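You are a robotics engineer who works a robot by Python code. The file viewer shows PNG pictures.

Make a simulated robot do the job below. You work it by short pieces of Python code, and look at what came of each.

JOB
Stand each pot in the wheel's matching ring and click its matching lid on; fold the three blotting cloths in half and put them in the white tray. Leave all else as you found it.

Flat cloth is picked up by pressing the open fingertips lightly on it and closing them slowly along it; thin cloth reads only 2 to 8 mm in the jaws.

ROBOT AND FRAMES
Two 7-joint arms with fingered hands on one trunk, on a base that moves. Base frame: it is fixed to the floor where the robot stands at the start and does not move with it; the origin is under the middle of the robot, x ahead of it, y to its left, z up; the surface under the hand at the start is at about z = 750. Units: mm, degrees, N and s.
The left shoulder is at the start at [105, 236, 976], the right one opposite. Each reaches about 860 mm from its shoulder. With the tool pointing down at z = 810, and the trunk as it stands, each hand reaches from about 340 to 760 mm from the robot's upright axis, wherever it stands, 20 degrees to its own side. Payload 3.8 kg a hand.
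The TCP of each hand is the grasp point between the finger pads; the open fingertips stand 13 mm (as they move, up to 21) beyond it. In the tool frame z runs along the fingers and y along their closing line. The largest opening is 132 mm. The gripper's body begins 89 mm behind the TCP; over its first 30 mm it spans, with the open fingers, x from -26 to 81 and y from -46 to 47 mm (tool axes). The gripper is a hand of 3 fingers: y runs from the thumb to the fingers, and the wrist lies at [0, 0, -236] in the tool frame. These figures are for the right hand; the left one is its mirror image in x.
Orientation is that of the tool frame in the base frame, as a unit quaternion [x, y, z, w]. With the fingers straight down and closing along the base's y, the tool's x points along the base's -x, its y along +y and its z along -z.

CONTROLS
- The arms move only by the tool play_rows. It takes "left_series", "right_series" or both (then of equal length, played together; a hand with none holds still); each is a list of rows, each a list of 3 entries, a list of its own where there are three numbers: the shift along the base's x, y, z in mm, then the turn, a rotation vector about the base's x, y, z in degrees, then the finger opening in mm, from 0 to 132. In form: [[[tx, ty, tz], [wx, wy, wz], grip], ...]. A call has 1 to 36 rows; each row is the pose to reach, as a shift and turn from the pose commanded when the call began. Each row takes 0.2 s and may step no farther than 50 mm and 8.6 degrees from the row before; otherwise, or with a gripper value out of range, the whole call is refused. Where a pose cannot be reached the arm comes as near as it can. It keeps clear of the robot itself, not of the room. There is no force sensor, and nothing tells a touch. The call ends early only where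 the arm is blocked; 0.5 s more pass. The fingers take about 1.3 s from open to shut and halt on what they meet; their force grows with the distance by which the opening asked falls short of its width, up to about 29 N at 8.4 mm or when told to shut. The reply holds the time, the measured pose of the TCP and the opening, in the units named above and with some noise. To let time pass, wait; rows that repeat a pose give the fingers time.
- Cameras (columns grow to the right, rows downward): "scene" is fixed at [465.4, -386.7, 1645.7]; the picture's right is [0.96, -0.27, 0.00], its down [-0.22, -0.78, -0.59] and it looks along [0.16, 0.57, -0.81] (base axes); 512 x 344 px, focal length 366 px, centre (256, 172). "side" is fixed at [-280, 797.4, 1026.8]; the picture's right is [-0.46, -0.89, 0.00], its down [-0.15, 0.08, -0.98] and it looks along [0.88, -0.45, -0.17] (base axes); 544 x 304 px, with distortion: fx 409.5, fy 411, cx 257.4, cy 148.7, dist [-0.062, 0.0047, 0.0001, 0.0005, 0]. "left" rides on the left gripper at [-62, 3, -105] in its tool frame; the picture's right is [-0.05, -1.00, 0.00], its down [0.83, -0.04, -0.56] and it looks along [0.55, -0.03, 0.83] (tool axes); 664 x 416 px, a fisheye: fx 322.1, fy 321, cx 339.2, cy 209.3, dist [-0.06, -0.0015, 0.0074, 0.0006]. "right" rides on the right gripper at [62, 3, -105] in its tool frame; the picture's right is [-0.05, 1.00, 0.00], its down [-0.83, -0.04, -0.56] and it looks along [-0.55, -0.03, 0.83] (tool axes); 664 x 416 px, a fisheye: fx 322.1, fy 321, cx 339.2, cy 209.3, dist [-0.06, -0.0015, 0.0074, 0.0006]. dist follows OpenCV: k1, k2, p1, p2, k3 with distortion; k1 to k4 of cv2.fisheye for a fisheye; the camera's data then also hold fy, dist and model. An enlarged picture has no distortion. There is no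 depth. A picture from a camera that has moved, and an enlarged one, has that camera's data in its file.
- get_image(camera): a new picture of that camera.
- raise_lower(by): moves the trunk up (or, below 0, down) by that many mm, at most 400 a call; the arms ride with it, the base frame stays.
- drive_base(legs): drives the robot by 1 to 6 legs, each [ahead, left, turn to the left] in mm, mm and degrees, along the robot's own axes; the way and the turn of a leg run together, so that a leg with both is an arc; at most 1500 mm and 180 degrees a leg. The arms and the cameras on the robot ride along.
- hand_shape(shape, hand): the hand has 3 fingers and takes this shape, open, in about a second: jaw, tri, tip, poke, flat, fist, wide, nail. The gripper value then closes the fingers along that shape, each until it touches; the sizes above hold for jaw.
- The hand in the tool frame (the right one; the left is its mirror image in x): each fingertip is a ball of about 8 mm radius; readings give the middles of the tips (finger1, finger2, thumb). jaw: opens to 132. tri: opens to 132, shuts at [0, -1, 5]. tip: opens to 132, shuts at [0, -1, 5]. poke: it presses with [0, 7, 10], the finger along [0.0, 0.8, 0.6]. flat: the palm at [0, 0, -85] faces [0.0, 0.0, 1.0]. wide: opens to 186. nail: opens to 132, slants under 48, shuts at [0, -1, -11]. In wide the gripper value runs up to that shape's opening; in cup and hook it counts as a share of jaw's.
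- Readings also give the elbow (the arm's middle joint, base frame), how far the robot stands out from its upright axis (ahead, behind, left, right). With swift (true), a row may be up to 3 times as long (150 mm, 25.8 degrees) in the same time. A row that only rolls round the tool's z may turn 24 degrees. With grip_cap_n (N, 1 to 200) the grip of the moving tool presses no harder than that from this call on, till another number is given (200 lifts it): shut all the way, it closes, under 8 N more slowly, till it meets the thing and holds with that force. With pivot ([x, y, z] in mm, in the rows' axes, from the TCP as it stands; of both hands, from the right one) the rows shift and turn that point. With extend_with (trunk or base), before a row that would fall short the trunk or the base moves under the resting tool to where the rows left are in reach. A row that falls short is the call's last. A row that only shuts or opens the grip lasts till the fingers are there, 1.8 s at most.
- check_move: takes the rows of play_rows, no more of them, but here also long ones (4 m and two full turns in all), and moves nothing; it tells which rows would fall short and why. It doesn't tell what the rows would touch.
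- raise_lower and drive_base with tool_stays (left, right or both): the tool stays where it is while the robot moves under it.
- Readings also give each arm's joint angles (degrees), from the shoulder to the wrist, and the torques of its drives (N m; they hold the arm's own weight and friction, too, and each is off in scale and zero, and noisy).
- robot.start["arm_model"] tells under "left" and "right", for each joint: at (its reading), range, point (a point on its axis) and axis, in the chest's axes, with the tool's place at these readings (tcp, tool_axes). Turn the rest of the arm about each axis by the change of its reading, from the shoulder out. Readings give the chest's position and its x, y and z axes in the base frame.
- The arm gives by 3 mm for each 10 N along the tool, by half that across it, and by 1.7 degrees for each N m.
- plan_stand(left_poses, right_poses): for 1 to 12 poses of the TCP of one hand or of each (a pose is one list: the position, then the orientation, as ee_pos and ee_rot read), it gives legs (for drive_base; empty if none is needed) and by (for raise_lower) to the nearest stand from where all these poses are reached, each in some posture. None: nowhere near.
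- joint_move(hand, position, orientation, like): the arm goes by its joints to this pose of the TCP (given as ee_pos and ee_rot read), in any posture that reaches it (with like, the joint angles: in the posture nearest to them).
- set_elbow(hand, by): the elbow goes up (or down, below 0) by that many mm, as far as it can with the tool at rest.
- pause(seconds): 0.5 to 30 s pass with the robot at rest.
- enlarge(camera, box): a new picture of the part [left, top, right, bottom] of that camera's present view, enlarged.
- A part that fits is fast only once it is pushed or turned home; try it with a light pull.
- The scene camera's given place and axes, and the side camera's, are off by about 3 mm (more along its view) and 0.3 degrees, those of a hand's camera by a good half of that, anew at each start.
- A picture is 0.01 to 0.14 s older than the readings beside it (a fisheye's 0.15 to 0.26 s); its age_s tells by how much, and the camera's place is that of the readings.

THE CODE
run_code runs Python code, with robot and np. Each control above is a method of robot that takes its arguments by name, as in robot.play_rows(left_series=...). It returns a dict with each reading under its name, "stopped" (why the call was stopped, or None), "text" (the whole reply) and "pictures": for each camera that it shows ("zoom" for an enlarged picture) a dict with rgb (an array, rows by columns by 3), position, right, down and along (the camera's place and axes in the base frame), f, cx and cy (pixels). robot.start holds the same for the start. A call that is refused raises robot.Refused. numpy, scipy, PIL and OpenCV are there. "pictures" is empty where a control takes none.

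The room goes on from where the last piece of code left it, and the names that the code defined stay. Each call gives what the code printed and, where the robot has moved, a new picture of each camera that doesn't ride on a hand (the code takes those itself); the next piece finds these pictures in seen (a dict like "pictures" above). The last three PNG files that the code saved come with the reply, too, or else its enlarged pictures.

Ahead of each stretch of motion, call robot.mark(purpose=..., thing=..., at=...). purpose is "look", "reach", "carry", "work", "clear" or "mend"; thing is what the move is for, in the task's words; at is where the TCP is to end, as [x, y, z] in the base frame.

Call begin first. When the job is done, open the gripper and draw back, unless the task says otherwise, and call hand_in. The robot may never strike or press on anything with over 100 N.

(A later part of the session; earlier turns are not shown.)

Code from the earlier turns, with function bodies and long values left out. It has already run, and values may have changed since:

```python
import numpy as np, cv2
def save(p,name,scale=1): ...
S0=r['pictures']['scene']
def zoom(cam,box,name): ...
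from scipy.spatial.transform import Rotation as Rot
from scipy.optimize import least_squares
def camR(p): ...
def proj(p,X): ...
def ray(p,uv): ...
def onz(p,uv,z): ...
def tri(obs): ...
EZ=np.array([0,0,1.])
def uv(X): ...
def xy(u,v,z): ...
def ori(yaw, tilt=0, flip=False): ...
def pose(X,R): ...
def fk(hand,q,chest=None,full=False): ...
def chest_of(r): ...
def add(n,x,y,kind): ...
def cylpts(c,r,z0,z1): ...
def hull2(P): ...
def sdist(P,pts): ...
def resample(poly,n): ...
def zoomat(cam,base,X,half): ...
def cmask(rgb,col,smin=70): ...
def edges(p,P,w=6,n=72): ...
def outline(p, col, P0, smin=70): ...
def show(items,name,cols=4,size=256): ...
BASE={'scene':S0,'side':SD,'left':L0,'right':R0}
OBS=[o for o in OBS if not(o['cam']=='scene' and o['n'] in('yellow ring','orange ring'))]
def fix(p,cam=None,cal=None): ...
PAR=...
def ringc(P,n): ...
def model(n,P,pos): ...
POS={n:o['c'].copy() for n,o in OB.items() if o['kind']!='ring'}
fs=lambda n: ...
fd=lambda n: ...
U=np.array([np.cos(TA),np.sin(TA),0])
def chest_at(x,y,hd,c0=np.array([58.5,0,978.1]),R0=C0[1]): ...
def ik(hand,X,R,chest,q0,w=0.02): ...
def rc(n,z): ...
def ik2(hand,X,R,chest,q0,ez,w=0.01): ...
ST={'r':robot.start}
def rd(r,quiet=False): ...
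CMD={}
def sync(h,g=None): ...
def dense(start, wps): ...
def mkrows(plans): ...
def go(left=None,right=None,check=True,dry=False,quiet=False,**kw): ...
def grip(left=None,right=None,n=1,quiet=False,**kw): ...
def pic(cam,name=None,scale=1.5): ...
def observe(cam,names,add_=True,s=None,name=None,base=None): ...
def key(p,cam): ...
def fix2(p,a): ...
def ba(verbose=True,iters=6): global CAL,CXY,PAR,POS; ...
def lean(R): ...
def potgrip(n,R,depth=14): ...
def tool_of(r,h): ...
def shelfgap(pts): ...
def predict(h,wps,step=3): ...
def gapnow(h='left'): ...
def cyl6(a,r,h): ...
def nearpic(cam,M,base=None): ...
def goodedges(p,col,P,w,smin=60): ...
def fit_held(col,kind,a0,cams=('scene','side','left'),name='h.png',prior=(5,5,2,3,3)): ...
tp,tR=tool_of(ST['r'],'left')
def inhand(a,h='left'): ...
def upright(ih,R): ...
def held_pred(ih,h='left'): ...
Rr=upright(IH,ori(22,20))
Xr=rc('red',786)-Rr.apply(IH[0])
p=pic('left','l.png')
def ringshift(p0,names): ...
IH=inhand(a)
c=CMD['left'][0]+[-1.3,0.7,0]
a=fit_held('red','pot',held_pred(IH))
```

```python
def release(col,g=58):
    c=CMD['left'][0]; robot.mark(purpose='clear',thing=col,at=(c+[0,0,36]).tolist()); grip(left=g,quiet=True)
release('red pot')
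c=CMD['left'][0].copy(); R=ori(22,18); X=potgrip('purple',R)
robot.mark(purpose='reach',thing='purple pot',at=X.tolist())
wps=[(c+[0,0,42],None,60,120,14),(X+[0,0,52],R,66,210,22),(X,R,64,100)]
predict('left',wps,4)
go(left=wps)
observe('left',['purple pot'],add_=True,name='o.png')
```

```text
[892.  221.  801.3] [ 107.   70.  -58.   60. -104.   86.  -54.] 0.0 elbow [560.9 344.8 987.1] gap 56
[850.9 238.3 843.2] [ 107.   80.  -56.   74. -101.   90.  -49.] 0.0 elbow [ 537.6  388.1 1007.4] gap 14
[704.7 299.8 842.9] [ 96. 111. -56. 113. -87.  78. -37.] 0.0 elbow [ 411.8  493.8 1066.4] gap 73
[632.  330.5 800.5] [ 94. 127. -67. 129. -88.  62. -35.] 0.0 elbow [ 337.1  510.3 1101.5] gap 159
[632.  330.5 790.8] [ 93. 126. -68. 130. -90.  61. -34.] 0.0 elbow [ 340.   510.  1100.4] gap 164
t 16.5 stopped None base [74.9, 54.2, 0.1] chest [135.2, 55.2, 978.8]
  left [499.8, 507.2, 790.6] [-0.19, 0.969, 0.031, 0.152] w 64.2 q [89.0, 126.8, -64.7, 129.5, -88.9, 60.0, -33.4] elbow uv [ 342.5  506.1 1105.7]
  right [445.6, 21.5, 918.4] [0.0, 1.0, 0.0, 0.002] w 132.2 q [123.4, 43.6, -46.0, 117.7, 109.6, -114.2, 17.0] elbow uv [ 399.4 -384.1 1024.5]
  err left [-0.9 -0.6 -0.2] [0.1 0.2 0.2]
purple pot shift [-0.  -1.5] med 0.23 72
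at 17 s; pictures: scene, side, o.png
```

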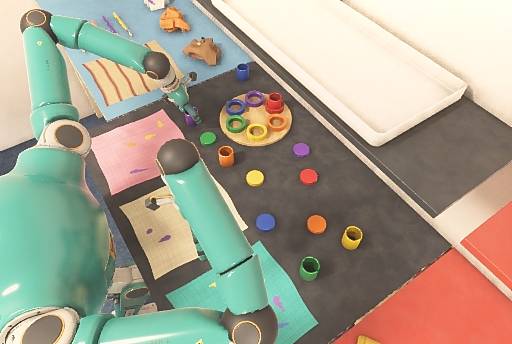

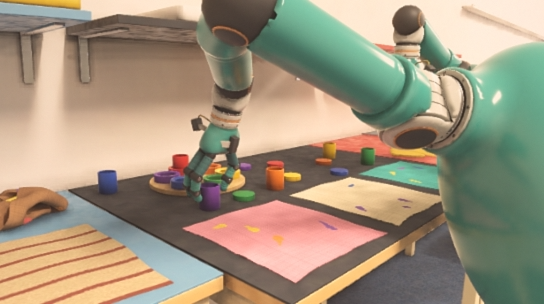

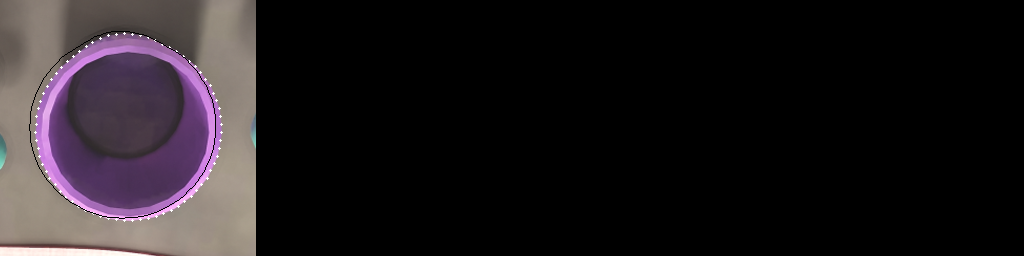

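```python
def gripped_pot(col):
    grip(left=0,grip_cap_n=14,quiet=True); print('width',ST['r']['left_width'],ST['r']['left_fingertips'])
    a=fit_held(col,'pot',np.r_[POS[col+' pot'],PAR['zt'],0,0],name=None,prior=(4,4,1,3,3)); return inhand(a)
def hover_check(col,IH,others):
    gapnow(); a=fit_held(col,'pot',held_pred(IH)); p=pic('left','l.png'); sh=ringshift(p,others) if others else np.zeros(2)
    d=rc(col,0)[:2]+0.7*sh-a[:2]; print('to ring',d); return a,d
IH=gripped_pot('purple')
c=CMD['left'][0].copy(); Rr=upright(IH,ori(12,18)); Xr=rc('purple',786)-Rr.apply(IH[0])
robot.mark(purpose='carry',thing='purple pot',at=(Xr-[0,0,25]).tolist())
go(left=[(c+[0,0,44],None,None,120,25),(Xr+[0,0,5],Rr,None,200,4),(Xr,None,None,60)])
a,d=hover_check('purple',IH,['blue','green'])
```

```text
width 34.8 [[-13.1, 26.4, 5.5], [11.8, 26.8, 4.1], [-0.1, -26.0, 4.0]]
purple pot bottom [502.1 507.8 750.5] tilt [0.6 0.1] sd [0.4 0.4 0.3 0.5 0.3] px off [-1.3 -2.1 -3.2  2.9  0.8  0.6] {'scene': 63, 'side': 31, 'left': 100}
t 20.6 stopped None base [74.9, 54.2, 0.1] chest [135.2, 55.3, 979.1]
  left [725.3, 539.3, 826.1] [-0.105, 0.983, 0.012, 0.151] w 35.1 q [101.1, 86.1, -55.7, 72.4, -94.1, 82.1, -65.8] elbow uv [ 517.4  421.8 1006.3]
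  right [445.6, 21.7, 918.5] [0.0, 1.0, 0.0, 0.002] w 132.2 q [123.4, 43.6, -46.0, 117.7, 109.6, -114.2, 16.9] elbow uv [ 401.2 -384.8 1022.6]
  err left [ 0.5 -0.4 -0. ] [-0.   0.4  0.1]
shelf gap 33.0
purple pot bottom [728.4 540.5 785.3] tilt [-0.2 -1.7] sd [0.6 0.7 0.3 0.9 0.7] px off [-0.7 -1.2 -2.   2.4  0.4  0.1] {'scene': 48, 'side': 34, 'left': 64}
wheel seen shifted by [ 2.2 -0.7]
to ring [ 0.2 -1.6]
at 21 s; pictures: scene, side, h.png, l.png
```

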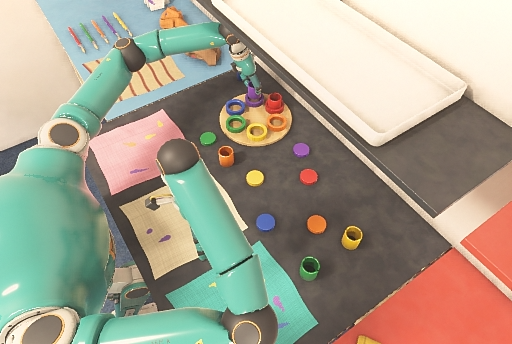

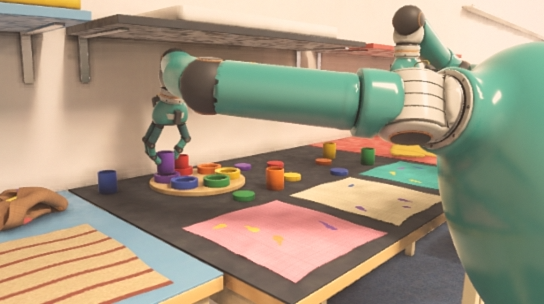

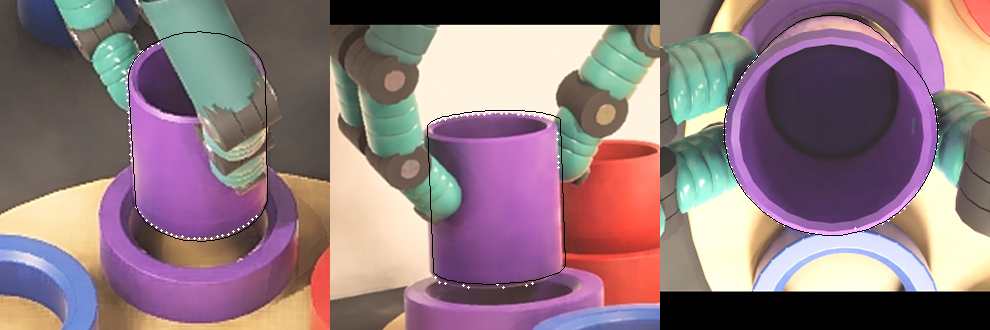

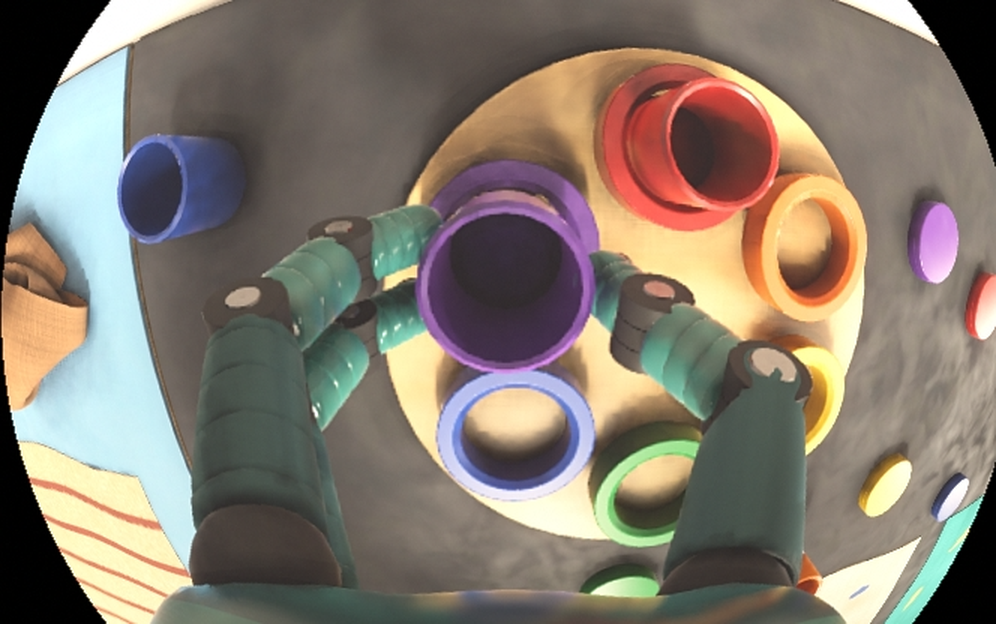

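```python
def lower_pot(col,a,d,k=0.7):
    c,R,_=CMD['left']; tp,tR=tool_of(ST['r'],'left'); dR=Rot.from_rotvec(np.radians([-a[3]*k,-a[4]*k,0])); b=a[:3]-tp
    c2=c+b-dR.apply(b)+[d[0],d[1],0]; dz=a[2]-(PAR['zt']+PAR['wh'])+0.3
    IH=inhand(a); go(left=[(c2+[0,0,-4],dR*R,None,50,3),(c2+[0,0,-dz],None,None,45)],quiet=True)
    print('err',np.array(ST['r']['left_ee_pos'])-CMD['left'][0],ST['r']['left_joint torques'])
    a=fit_held(col,'pot',held_pred(IH)); print('to ring',rc(col,0)[:2]-a[:2]); return a
a=lower_pot('purple',a,d)
observe('scene',['green ring','blue ring'],add_=False,name='o.png');
```

```text
err [-0.3 -0.   1.6] [10.4, 8.04, 4.65, 0.0, -0.25, -0.04, 0.01]
purple pot bottom [725.9 539.2 762.7] tilt [0.3 0.4] sd [0.6 0.7 0.4 0.9 0.8] px off [ 1.   0.9 -0.7  2.   0.1  0.2] {'scene': 19, 'side': 23, 'left': 60}
to ring [1.2 0.2]
at 22 s; pictures: scene, side, h.png, o.png
```

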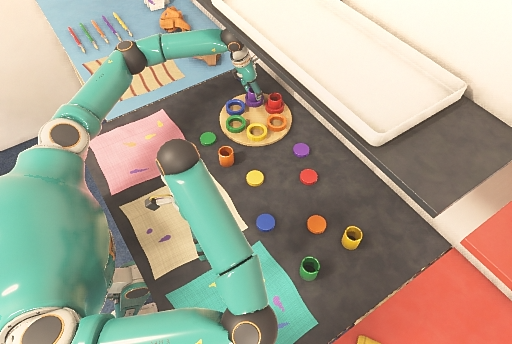

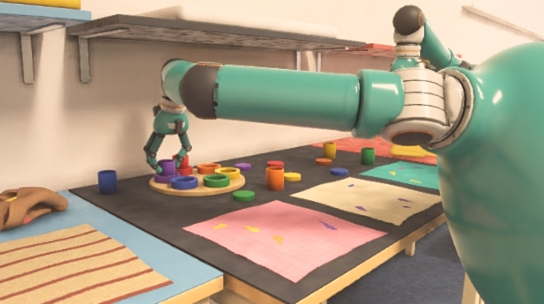

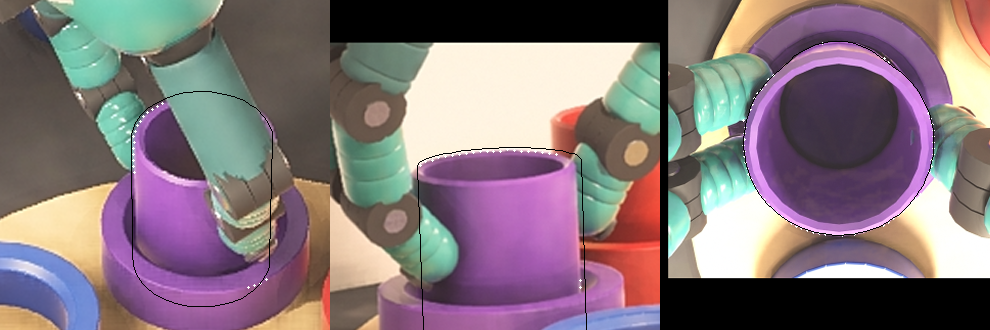

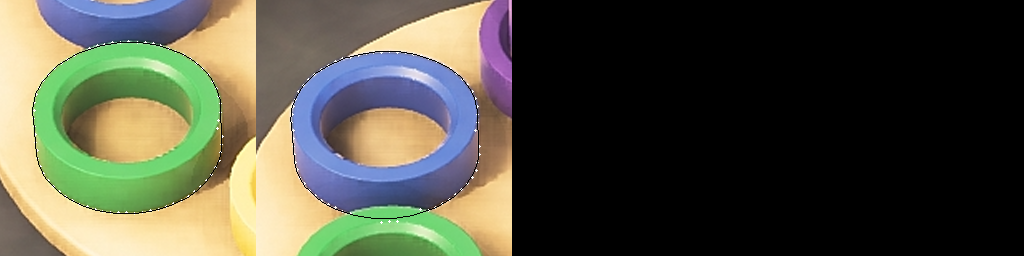

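```python
release('purple pot')
c=CMD['left'][0].copy(); R=ori(34,22); X=potgrip('blue',R)
robot.mark(purpose='reach',thing='blue pot',at=X.tolist())
wps=[(c+[0,0,36],None,60,120,9),(X+[0,0,46],R,66,200,14),(X,R,64,100)]
predict('left',wps,3)
go(left=wps); gapnow()
observe('left',['blue pot'],add_=True,name='o.png');
```

```text
[855.5 290.3 801.2] [ 99.  85. -56.  73. -94.  80. -66.] 0.0 elbow [516.3 419.9 999.1] gap 57
[859.1 302.8 837.1] [103.  86. -55.  70. -95.  84. -66.] 0.0 elbow [ 516.4  418.2 1010.9] gap 21
[887.2 399.2 836.8] [102.  87. -56.  57. -98.  80. -65.] 0.0 elbow [ 512.4  423.1 1011.1] gap 26
[896.4 430.5 800.3] [ 97.  86. -57.  53. -98.  74. -64.] 0.0 elbow [513.7 423.4 997.2] gap 65
[896.4 430.5 790.6] [ 96.  86. -57.  53. -98.  73. -63.] 0.0 elbow [513.3 424.2 993.8] gap 74
t 25.5 stopped None base [74.9, 54.2, 0.1] chest [135.1, 55.2, 979.1]
  left [722.2, 684.5, 791.3] [-0.287, 0.939, 0.057, 0.179] w 64.6 q [95.9, 85.2, -55.6, 52.2, -98.7, 74.0, -63.9] elbow uv [515.2 424.  993.4]
  right [445.6, 21.5, 918.5] [0.0, 1.0, 0.0, 0.002] w 132.2 q [123.4, 43.6, -46.0, 117.7, 109.6, -114.2, 16.9] elbow uv [ 398.3 -383.9 1026. ]
  err left [0.3 0.6 0.7] [0.  0.4 0. ]
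shelf gap 73.5
blue pot few
at 25 s; pictures: scene, side, 206_zoom.png
```

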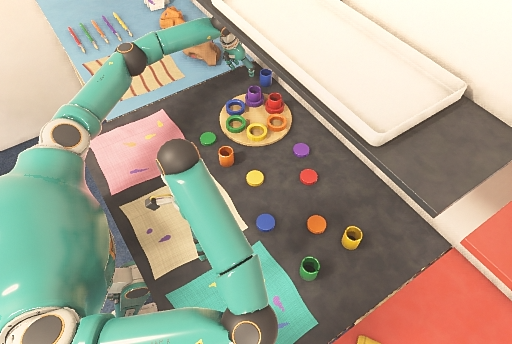

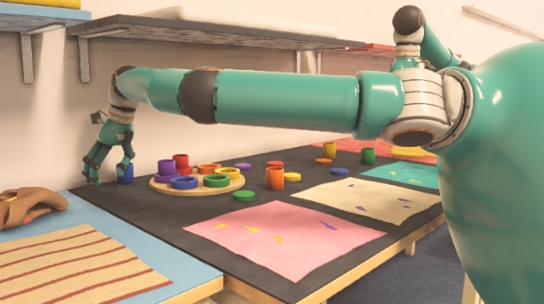

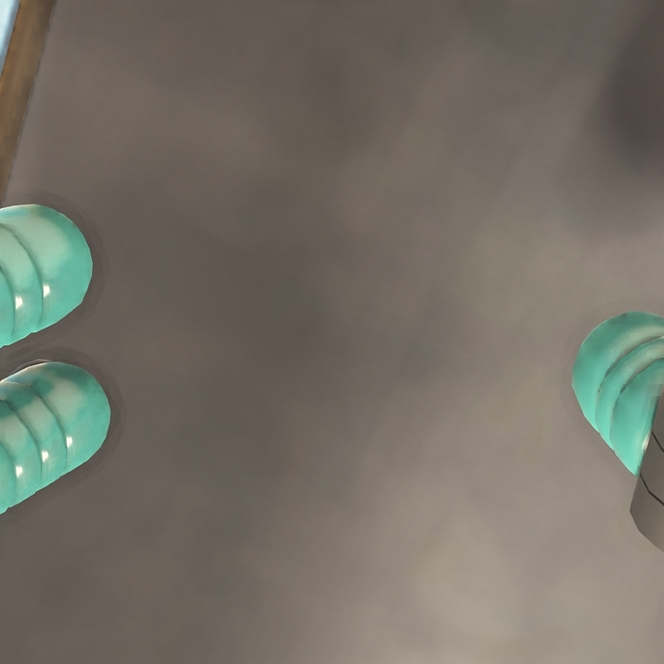

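```python
p=pic('left','l.png')
Xb,e=tri([(fix(seen['scene'],'scene'),(266,77)),(fix(seen['side'],'side'),(125,174))]); print(Xb,e,uv(Xb))
OBS[:]=[o for o in OBS if o['n']!='blue pot']; POS['blue pot']=onz(fix(seen['scene'],'scene'),(266,77),775)[0][:2]; print(POS['blue pot'])
n1=observe('scene',['blue pot'],name='o.png')
observe('scene',['orange pot','green pot','yellow pot','green lid','purple lid','yellow lid','red lid','blue lid','orange lid'],add_=False)
save(zoomat('scene',S0,np.r_[POS['blue pot'],780],60),'z.png',1.5)
```

```text
[797.3 633.4 773.7] [[-0.1, 0.6], [-0.6, -0.7]] [952.7 359.4 773.7]
[798.  635.3]
blue pot shift [-1.7 -2.6] med 0.56 72
orange pot shift [0.  0.8] med 0.33 70
green pot shift [0.  0.1] med 0.37 72
yellow pot shift [0.1 0.1] med 0.47 72
green lid shift [-0.  -0.2] med 0.14 70
purple lid shift [ 0.  -0.2] med 0.13 72
yellow lid shift [-0. -0.] med 0.12 72
red lid shift [-0.  0.] med 0.19 72
blue lid shift [-0.  -0.1] med 0.16 72
orange lid shift [0.1 0. ] med 0.18 72
at 25 s; pictures: l.png, o.png, z.png
```

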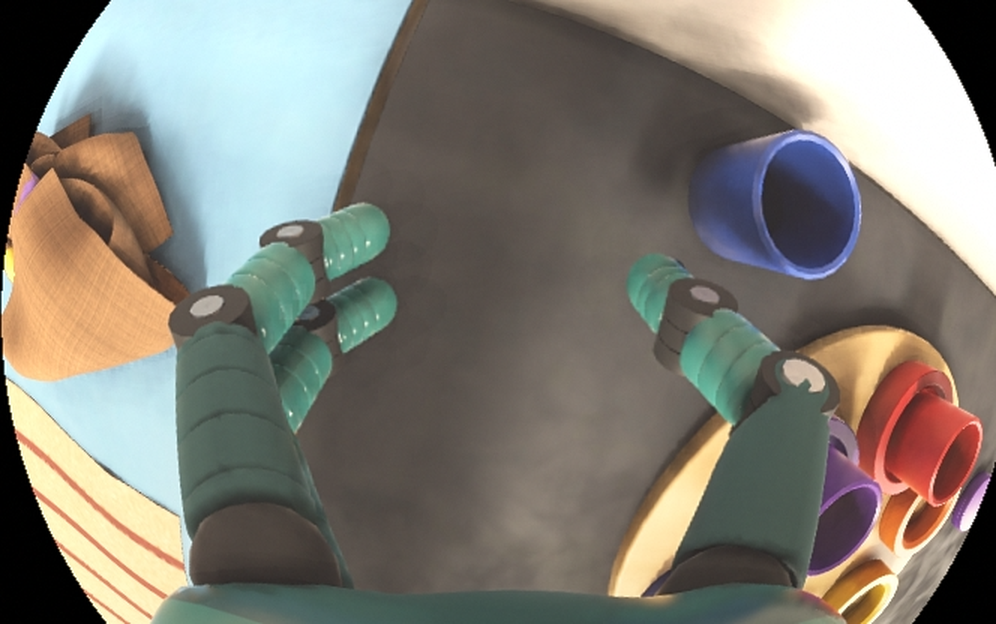

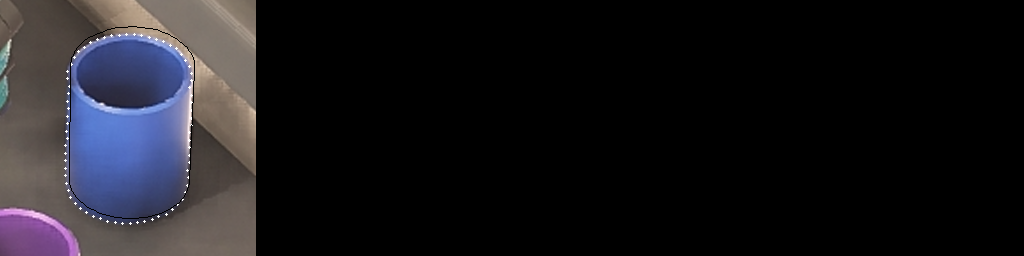

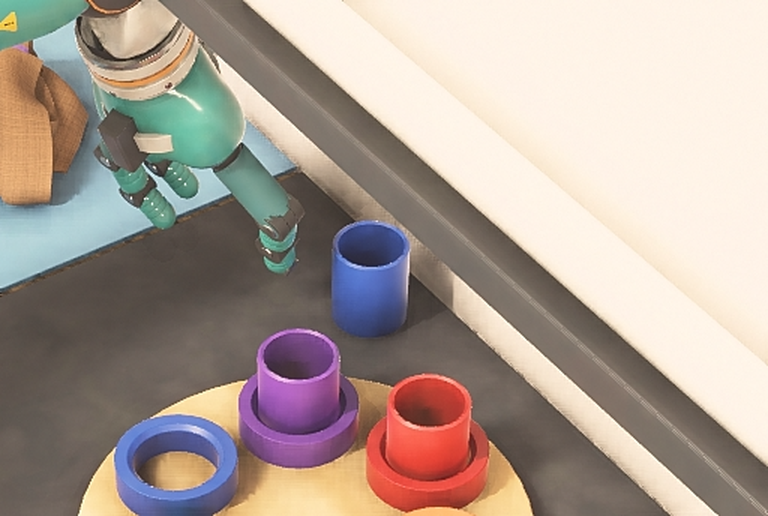

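```python
POS['blue pot']=POS['blue pot']+n1[0]['shift']; observe('left',['blue pot'],base=p); ba(False); print(POS['blue pot'],uv(np.r_[POS['blue pot'],0]))
c=CMD['left'][0].copy(); R=ori(19,28); X=potgrip('blue',R)
robot.mark(purpose='mend',thing='blue pot',at=X.tolist())
wps=[(c+[0,0,42],None,None,120,12),(X+[0,0,42],R,66,160,0)]
predict('left',wps+[(X,R,64,100)],3)
go(left=wps); gapnow()
p=pic('left','l.png'); observe('left',['blue pot'],add_=True,name='o.png',base=p);
```

```text
blue pot shift [-0.6 -3.2] med 0.33 72
[795.5 630.3] [950.1 357.    0. ]
[896.4 430.5 790.6] [ 95.  86. -55.  53. -99.  74. -64.] 0.0 elbow [513.5 424.  991.7] gap 74
[902.1 422.3 832.5] [ 101.   85.  -55.   51. -100.   78.  -66.] 0.0 elbow [ 518.7  415.8 1005.5] gap 33
[945.8 359.7 832.4] [ 104.   78.  -55.   46. -102.   72.  -77.] 0.0 elbow [541.3 383.  996.5] gap 42
[947.8 356.9 790.4] [  99.   77.  -55.   48. -101.   67.  -76.] 0.0 elbow [540.2 386.  978.4] gap 85
t 27.3 stopped None base [74.9, 54.2, 0.1] chest [135.1, 55.3, 979.1]
  left [793.3, 628.9, 832.1] [-0.159, 0.957, 0.041, 0.237] w 65.7 q [104.3, 77.3, -54.3, 46.0, -102.0, 72.1, -77.4] elbow uv [543.3 379.4 994.5]
  right [445.5, 21.7, 918.5] [0.0, 1.0, 0.0, 0.002] w 132.2 q [123.4, 43.6, -46.0, 117.7, 109.6, -114.2, 16.9] elbow uv [ 398.3 -383.9 1026. ]
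  err left [ 0.  -0.7 -0.3] [ 0.1  0.2 -0.1]
shelf gap 43.1
blue pot shift [ 1.1 -2.5] med 0.26 72
at 27 s; pictures: scene, side, l.png, o.png
```

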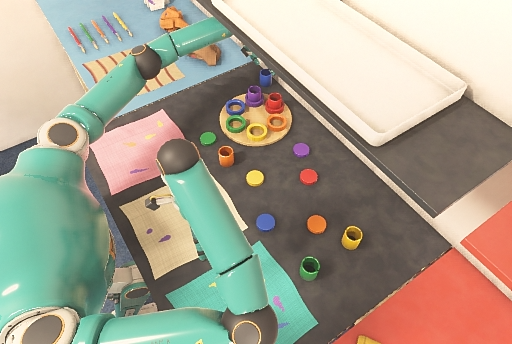

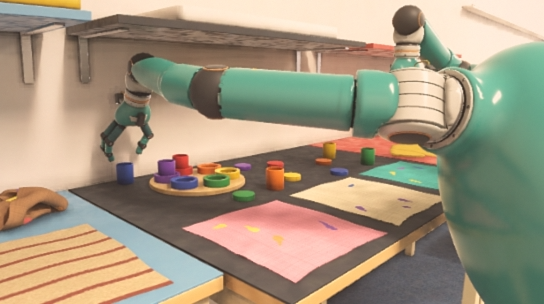

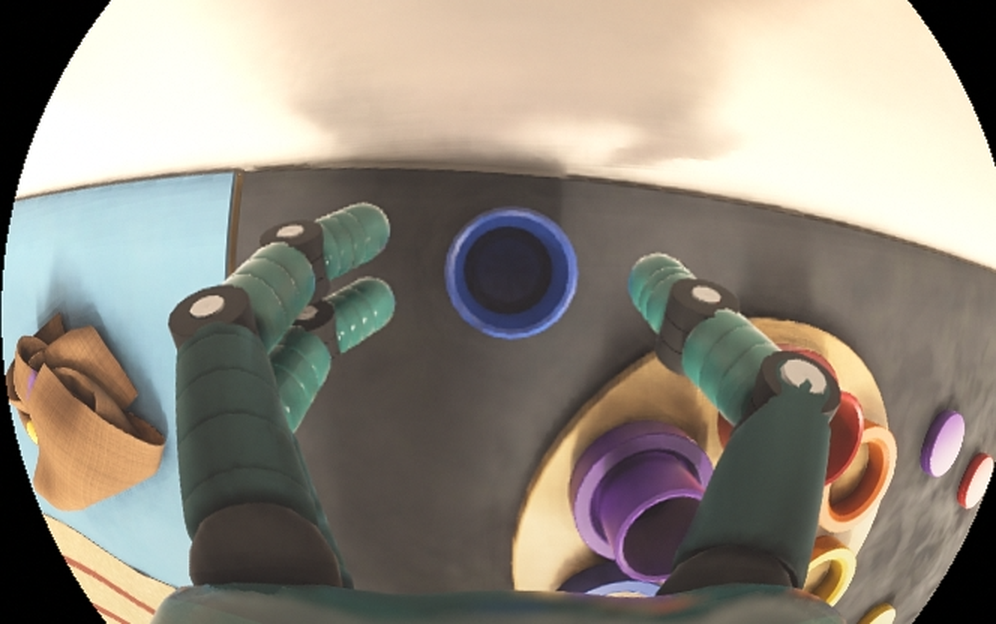

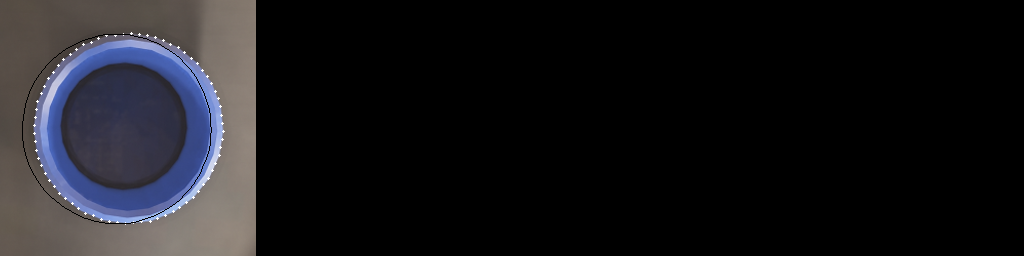

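```python
import inspect
_dense_src=None
def dense(start,wps):
    P=[start[0]];R=[start[1]];G=[start[2]];S=[];B=[]
    for w in wps:
        P.append(np.array(w[0],float)); R.append(w[1] if w[1] is not None else R[-1]); G.append(w[2] if w[2] is not None else G[-1]); S.append(w[3] if len(w)>3 else 200); B.append(w[4] if len(w)>4 else 0)
    F=[np.r_[p,np.degrees((r*R[0].inv()).as_rotvec()),g] for p,r,g in zip(P,R,G)]
    ln=lambda d:max(np.linalg.norm(d[:3]),np.linalg.norm(d[3:6])*5.8,abs(d[6])*0.5,1e-3)
    L=[ln(F[i+1]-F[i]) for i in range(len(wps))]; out=[F[0]]; sp=[S[0]]; cur=F[0]
    for i in range(len(wps)):
        b=min(B[i],L[i]*0.5 if i else L[i]*0.8,L[i+1]*(0.5 if i<len(wps)-2 else 0.8)) if i<len(wps)-1 else 0
        a=F[i+1]-(F[i+1]-F[i])*b/L[i]
        for t in np.linspace(0,1,max(2,int(3*ln(a-cur))+1))[1:]: out.append(cur+(a-cur)*t); sp.append(S[i])
        cur=a
        if b>0:
            c=F[i+1]+(F[i+2]-F[i+1])*b/L[i+1]
            for t in np.linspace(0,1,max(3,int(4*b)))[1:]: out.append((1-t)**2*a+2*t*(1-t)*F[i+1]+t*t*c); sp.append(min(S[i]*(1-t)+S[i+1]*t,40+5*b))
            cur=c
    out=np.array(out); ds=np.array([ln(d) for d in np.diff(out,axis=0)]); v=np.array(sp,float); v[0]=12; A=420
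    rem=np.r_[np.cumsum(ds[::-1])[::-1],0]; v=np.minimum(v,EASE[0]+EASE[1]*rem)
    for i in range(1,len(v)): v[i]=min(v[i],np.sqrt(v[i-1]**2+2*A*ds[i-1]))
    for i in range(len(v)-2,-1,-1): v[i]=min(v[i],np.sqrt(v[i+1]**2+2*A*ds[i]))
    T=np.r_[0,np.cumsum(2*ds/(v[1:]+v[:-1]))]; return out,T,[P[-1],R[-1],G[-1]]
EASE=[3.,7.]
POS['blue pot']=POS['blue pot']+[0.8,-1.8]; X=potgrip('blue',R)
go(left=[(X,R,64,90)],quiet=True)
o=observe('left',['blue pot'],add_=True)
IH=gripped_pot('blue')
c=CMD['left'][0].copy(); Rr=upright(IH,ori(16,26)); Xr=rc('blue',786)-Rr.apply(IH[0])
robot.mark(purpose='carry',thing='blue pot',at=(Xr-[0,0,25]).tolist())
wps=[(c-12*U+[0,0,42],None,None,110,20),(xy(800,368,Xr[2]+5),None,None,180,45),(Xr,Rr,None,140)]
predict('left',wps,3)
go(left=wps)
a,d=hover_check('blue',IH,['green'])
```

```text
blue pot shift [-1.4  3.2] med 0.5 67
width 37.4 [[-12.4, 26.2, 5.4], [11.6, 25.3, 5.1], [0.2, -27.5, 3.2]]
blue pot bottom [796.3 629.1 751. ] tilt [ 0.7 -1.3] sd [0.6 0.5 0.4 0.6 0.7] px off [ 1.2 -0.8 -1.8  1.3  0.2  0.3] {'scene': 58, 'side': 47, 'left': 73}
[948.  355.  790.4] [  99.   77.  -54.   48. -101.   67.  -76.] 0.0 elbow [540.6 385.4 977.6] gap 85
[915.1 357.  832.2] [  98.   86.  -53.   62. -100.   72.  -69.] 0.0 elbow [ 515.4  420.8 1000. ] gap 43
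[813.4 359.3 830.5] [ 88. 106. -55.  94. -92.  64. -54.] 0.0 elbow [ 433.3  486.3 1047.7] gap 49
[778.  296.2 826.1] [ 89. 105. -53. 105. -96.  68. -44.] 0.0 elbow [ 437.6  483.9 1046.3] gap 64
[776.1 290.1 825.7] [ 90. 105. -53. 106. -96.  68. -43.] 0.0 elbow [ 439.8  482.8 1044.9] gap 65
t 32.8 stopped None base [74.9, 54.2, 0.1] chest [134.2, 54.1, 978.5]
  left [650.0, 512.6, 825.2] [-0.138, 0.964, 0.031, 0.226] w 37.4 q [89.1, 104.9, -52.3, 105.6, -96.3, 68.7, -42.8] elbow uv [ 439.4  484.  1040.1]
  right [445.6, 21.6, 918.5] [0.0, 1.0, 0.0, 0.002] w 132.2 q [123.7, 43.8, -46.2, 117.7, 109.8, -114.0, 16.9] elbow uv [ 398.6 -382.9 1023.4]
  err left [-0.3 -0.8 -0.5] [-0.1 -0.   0.3]
shelf gap 65.3
blue pot bottom [652.2 514.4 786.4] tilt [ 0.5 -0.1] sd [0.5 0.6 0.3 0.8 0.6] px off [-0.5 -0.6 -1.9  1.2  0.3  0.2] {'scene': 61, 'side': 46, 'left': 72}
wheel seen shifted by [-0.9 -1.8]
to ring [-0.7  0.1]
at 33 s; pictures: scene, side, h.png, l.png
```

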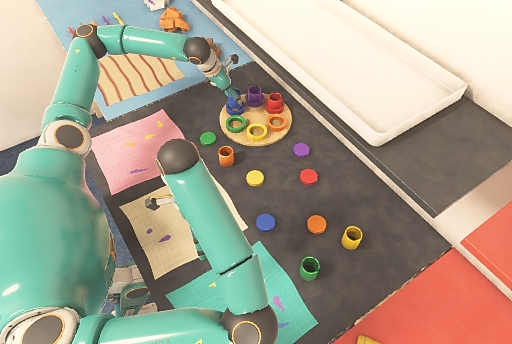

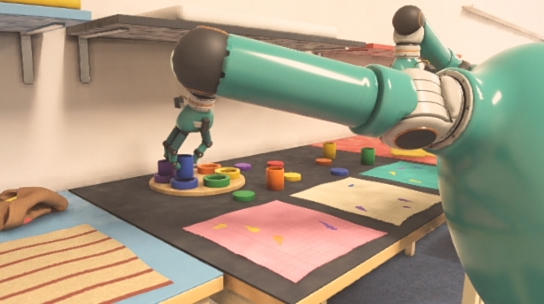

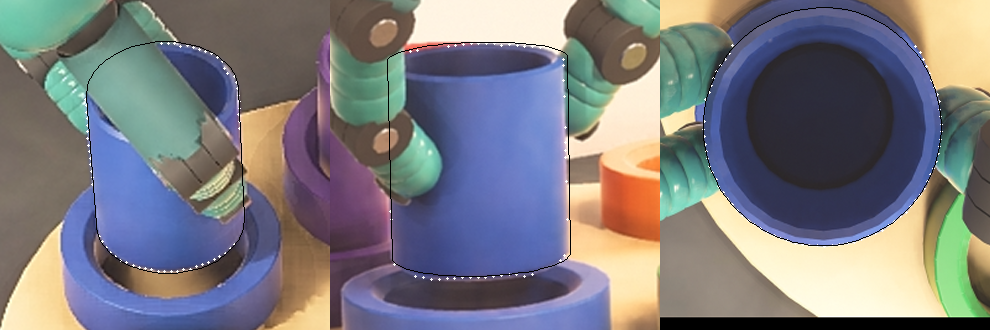

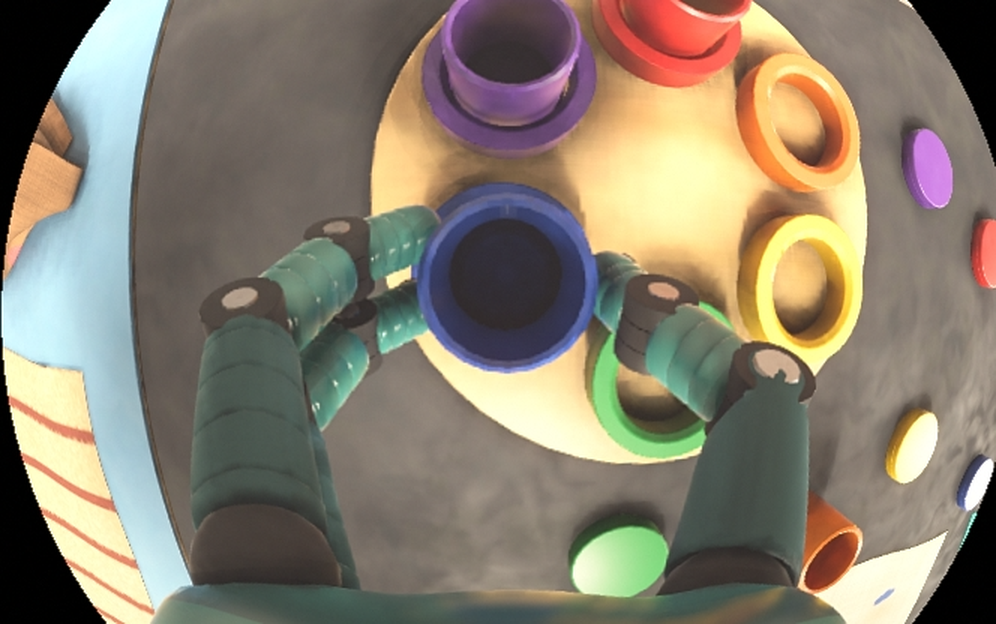

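```python
def mount(h='left'):
    p=pic(h); tp,tR=tool_of(ST['r'],h); print('mount',np.round(tR.inv().apply(p['position']-tp),2).tolist(),np.round(tR.inv().apply(p['along']),4).tolist(),np.round(tR.inv().apply(p['right']),4).tolist(),p['age_s'])
mount()
a=lower_pot('blue',a,d); mount()
```

```text
mount [-62.39, 3.71, -104.69] [0.5544, -0.0306, 0.8317] [-0.0514, -0.9986, -0.0024] 0.192
err [ 0.9 -1.6  1.4] [6.07, 8.87, 4.96, -0.22, -0.01, -0.03, 0.07]
blue pot bottom [651.9 514.7 762.3] tilt [ 0.9 -0.1] sd [1.4 1.  0.5 1.2 1.7] px off [ 0.1  0.3 -0.2  1.5  0.   0. ] {'scene': 27, 'side': 20, 'left': 31}
to ring [0.2 1. ]
mount [-61.39, 4.17, -104.85] [0.5533, -0.0283, 0.8326] [-0.0552, -0.9985, 0.0029] 0.186
at 34 s; pictures: scene, side, h.png
```

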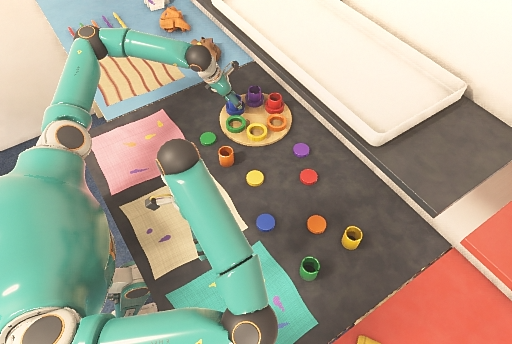

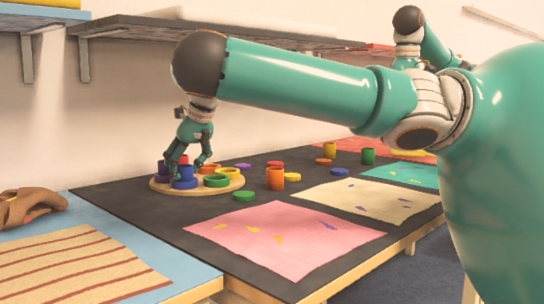

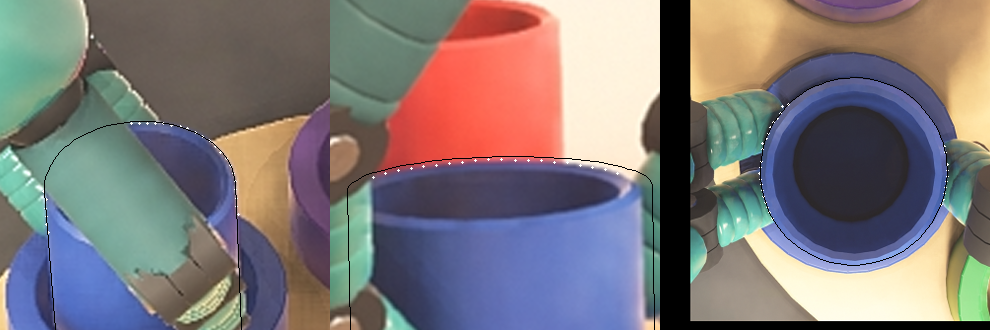

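```python
release('blue pot')
c=CMD['left'][0].copy(); R=ori(26,18); X=potgrip('orange',R)
robot.mark(purpose='reach',thing='orange pot',at=X.tolist())
go(left=[(c+[0,0,40],None,60,120,10),(X+[0,0,44],R,66,200,10),(X,R,64,100)]); gapnow()
o=observe('left',['orange pot'],add_=True,name='o.png'); mount()
```

```text
t 38.2 stopped None base [74.9, 54.2, 0.1] chest [135.4, 54.4, 980.5]
  left [570.9, 309.7, 792.0] [-0.222, 0.962, 0.034, 0.153] w 64.5 q [98.7, 81.6, -53.5, 127.6, -102.2, 95.8, 4.8] elbow uv [527.8 406.9 993.2]
  right [445.6, 21.6, 918.4] [0.0, 1.0, 0.0, 0.002] w 132.2 q [123.3, 43.8, -46.4, 117.8, 109.5, -113.8, 16.8] elbow uv [ 401.7 -384.  1024.2]
  err left [-0.5  0.1  1.2] [-0.1 -0.1 -0. ]
shelf gap 157.4
orange pot shift [ 0.1 -0.3] med 0.41 72
mount [-61.37, 3.15, -104.33] [0.5538, -0.0291, 0.8322] [-0.0512, -0.9987, -0.0009] 0.187
at 38 s; pictures: scene, side, o.png
```

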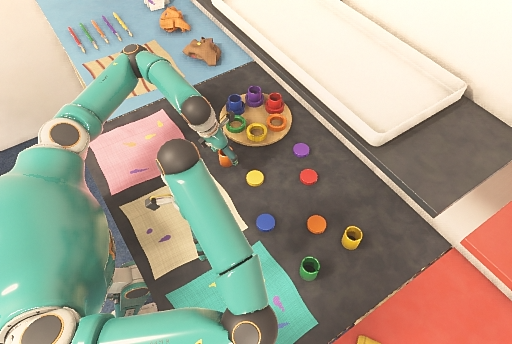

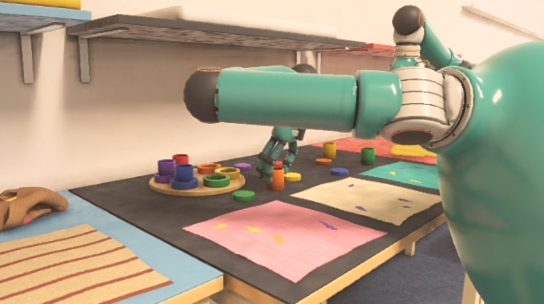

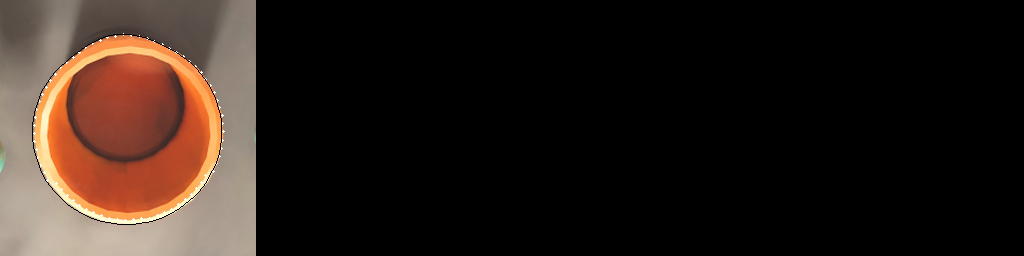

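```python
IH=gripped_pot('orange')
c=CMD['left'][0].copy(); Rr=upright(IH,ori(40,17)); Xr=rc('orange',786)-Rr.apply(IH[0])
robot.mark(purpose='carry',thing='orange pot',at=(Xr-[0,0,25]).tolist())
wps=[(c+[0,0,42],None,None,120,22),(Xr+[0,0,3],Rr,None,200,2),(Xr,None,None,60)]
predict('left',wps,4)
go(left=wps)
a,d=hover_check('orange',IH,['green'])
```

```text
width 37.0 [[-12.2, 27.7, 5.3], [12.0, 27.2, 4.4], [0.4, -25.9, 4.0]]
orange pot bottom [573.  310.4 748.8] tilt [-0.5  0.1] sd [0.4 0.5 0.3 0.6 0.4] px off [-1.9 -3.1 -0.  -1.3  0.3 -0. ] {'scene': 57, 'side': 21, 'left': 87}
[638.7 120.1 790.8] [  99.   82.  -54.  128. -102.   96.    5.] 0.0 elbow [527.1 405.1 991.7] gap 158
[698.4 129.7 832.7] [ 104.   80.  -53.  114. -100.   99.   -4.] 0.0 elbow [ 534.2  393.2 1003.4] gap 84
[835.9 151.8 832.6] [ 109.   69.  -57.   78. -108.   96.  -20.] 0.0 elbow [564.  335.1 996.3] gap 27
[853.  154.5 829.6] [ 110.   67.  -58.   72. -109.   95.  -22.] 0.0 elbow [568.2 323.4 995.3] gap 30
t 42.5 stopped None base [74.9, 54.2, 0.1] chest [134.5, 55.4, 978.7]
  left [764.9, 409.2, 829.2] [-0.337, 0.928, 0.056, 0.148] w 36.3 q [110.7, 66.8, -58.1, 71.7, -109.4, 95.2, -22.5] elbow uv [564.7 324.6 993.6]
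  right [445.6, 21.6, 918.4] [0.0, 1.0, 0.0, 0.002] w 132.2 q [123.6, 43.8, -46.3, 117.7, 109.7, -113.9, 16.8] elbow uv [ 401.7 -384.  1024.2]
  err left [ 0.   1.4 -0.4] [-0.1  0.1 -0. ]
shelf gap 30.1
orange pot bottom [768.2 411.7 786.9] tilt [ 0.3 -2.4] sd [1.2 0.8 0.6 0.9 1.7] px off [-0.2  1.   1.6 -1.3 -0.2 -0.3] {'scene': 36, 'side': 46, 'left': 44}
wheel seen shifted by [28.4 -1.1]
to ring [18.4 -3. ]
at 43 s; pictures: scene, side, h.png, l.png
```

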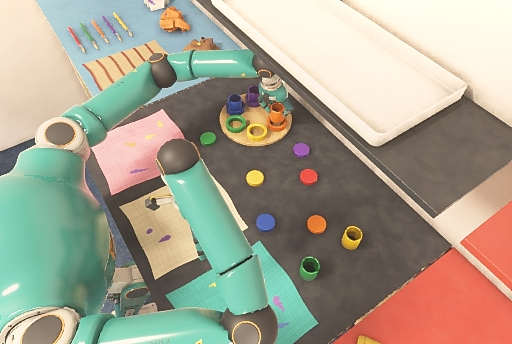

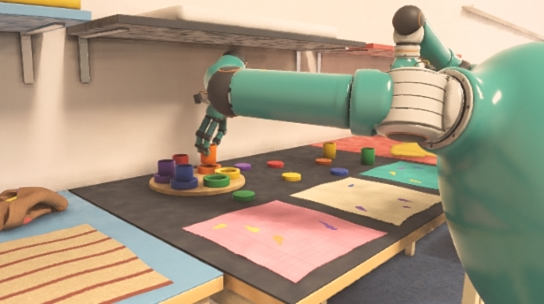

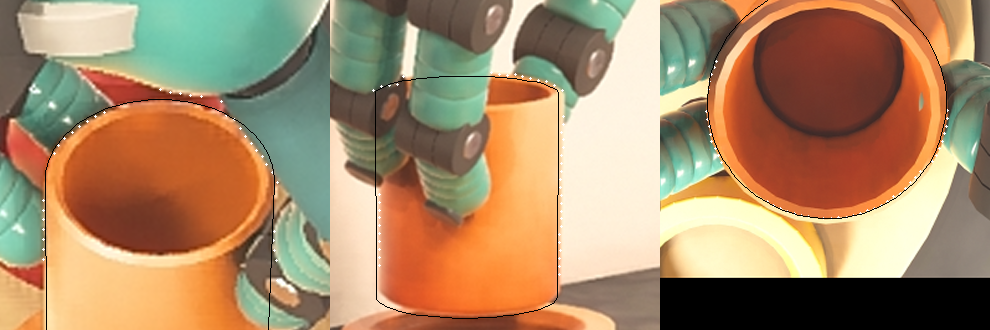

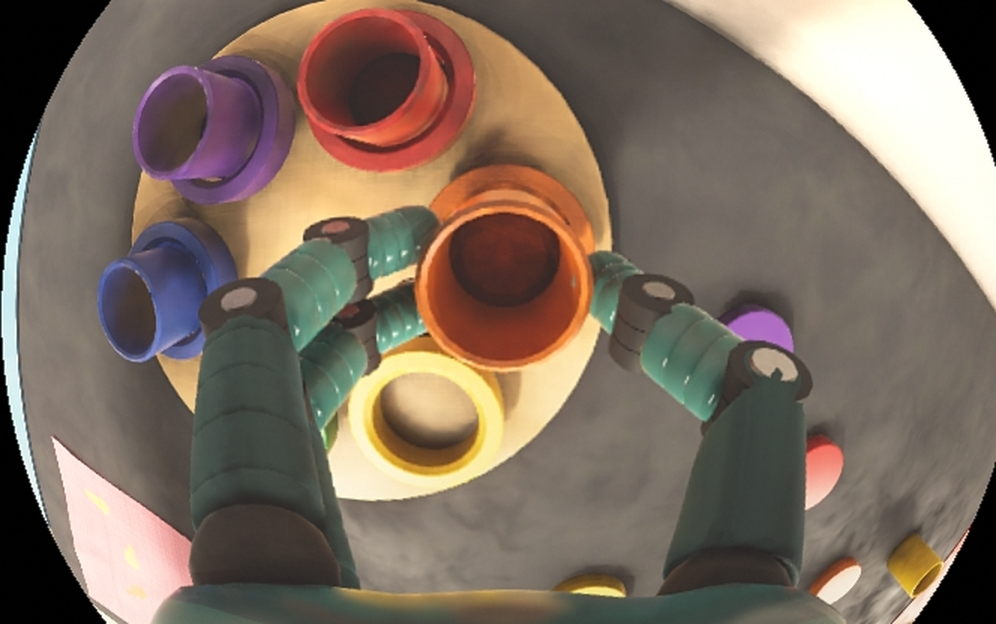

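```python
OBS.pop()
def wheelfit(names,cam='left',name='o.png'):
    base=pic(cam); D=[]
    for n in names:
        M=model(n+' ring',PAR,POS); p=fix(nearpic(cam,M,base),cam); D.append([n,M,p,None])
    x=np.zeros(2)
    for w in (9,5,3):
        for d in D:
            P=proj(d[2],d[1]+[*x,0]); d[3]=edges(d[2],P,w,100) if d[0] in('yellow','orange') else goodedges(d[2],d[0],P,w)
        x=least_squares(lambda a:np.concatenate([sdist(proj(d[2],d[1]+[*a,0]),d[3]) for d in D if len(d[3])]),x,loss='cauchy',f_scale=.7).x
    show([(d[2],d[3],proj(d[2],d[1]+[*x,0])) for d in D if len(d[3])>5],name); print('wheel seen shifted by',x); return x
sh=wheelfit(['red','purple','yellow'])
d=rc('orange',0)[:2]+0.7*sh-a[:2]; print(d)
```

```text
wheel seen shifted by [-0.2  1.1]
[-1.7 -1.5]
at 43 s; pictures: o.png
```

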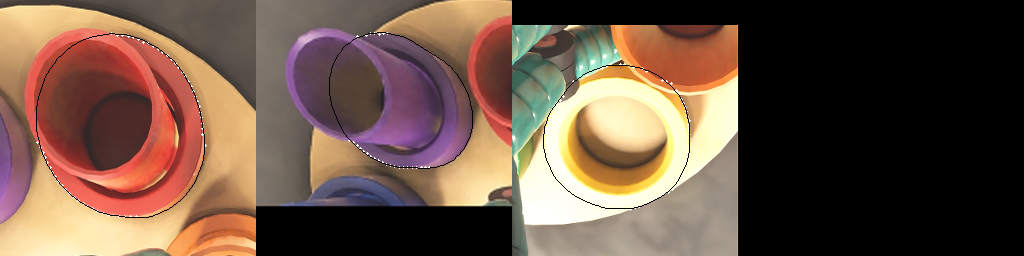

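```python
a=lower_pot('orange',a,d,k=0.5)
```

```text
err [ 1.4 -1.6  1.1] [14.53, 5.56, 5.07, 0.82, -0.03, -0.09, -0.04]
orange pot bottom [767.9 409.3 761.6] tilt [-0.2 -2.3] sd [1.2 1.  0.6 1.3 1.6] px off [-0.8  0.3  1.4 -0.2 -0.1 -0.3] {'scene': 39, 'side': 25, 'left': 42}
to ring [-1.2  0.1]
at 44 s; pictures: scene, side, h.png
```

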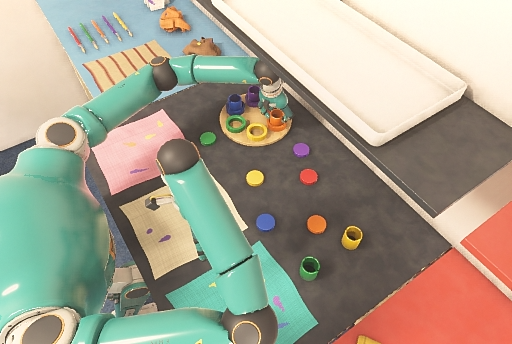

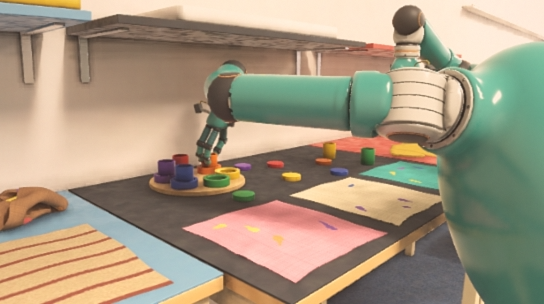

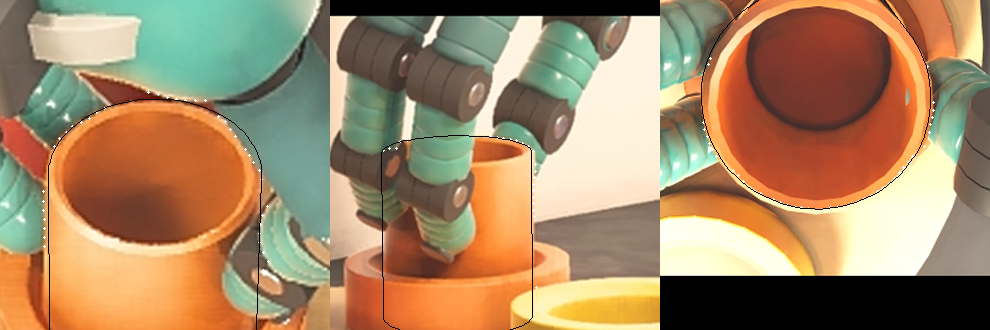

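```python
release('orange pot')
c=CMD['left'][0].copy(); X=potgrip('green',ori(0,18))
robot.mark(purpose='reach',thing='green pot',at=X.tolist())
go(left=[(c+[0,0,38],None,60,120,10),([691,100,848],ori(16,18),68,210)],quiet=True)
r=rd(robot.drive_base(legs=[[12,-20.5,-16]])); sync('left'); sync('right'); gapnow()
p=pic('left','l.png'); observe('left',['green pot','yellow pot','orange lid','blue lid'],base=p)
observe('scene',['green pot','yellow pot'],add_=False);
```

```text
t 49.6 stopped None base [82.4, 36.0, -16.2] chest [142.0, 16.3, 979.5]
  left [690.8, -92.1, 847.8] [0.001, 0.988, 0.001, 0.156] w 66.0 q [122.5, 42.3, -64.5, 85.5, -105.4, 100.3, -6.8] elbow uv [ 603.2   13.6 1010.4]
  right [431.4, -102.5, 919.4] [0.138, 0.99, 0.0, 0.001] w 132.2 q [123.4, 43.8, -46.3, 117.8, 109.6, -113.9, 16.8] elbow uv [ 278.3 -475.4 1027.9]
shelf gap 115.0
green pot shift [-0.5  0. ] med 0.27 72
yellow pot out of view
orange lid shift [-0.1  0.4] med 0.16 72
blue lid shift [13.  13.8] med 1.04 14
green pot shift [0.1 0.4] med 0.27 36
yellow pot shift [0.2 0.1] med 0.46 72
at 50 s; pictures: scene, side, l.png
```

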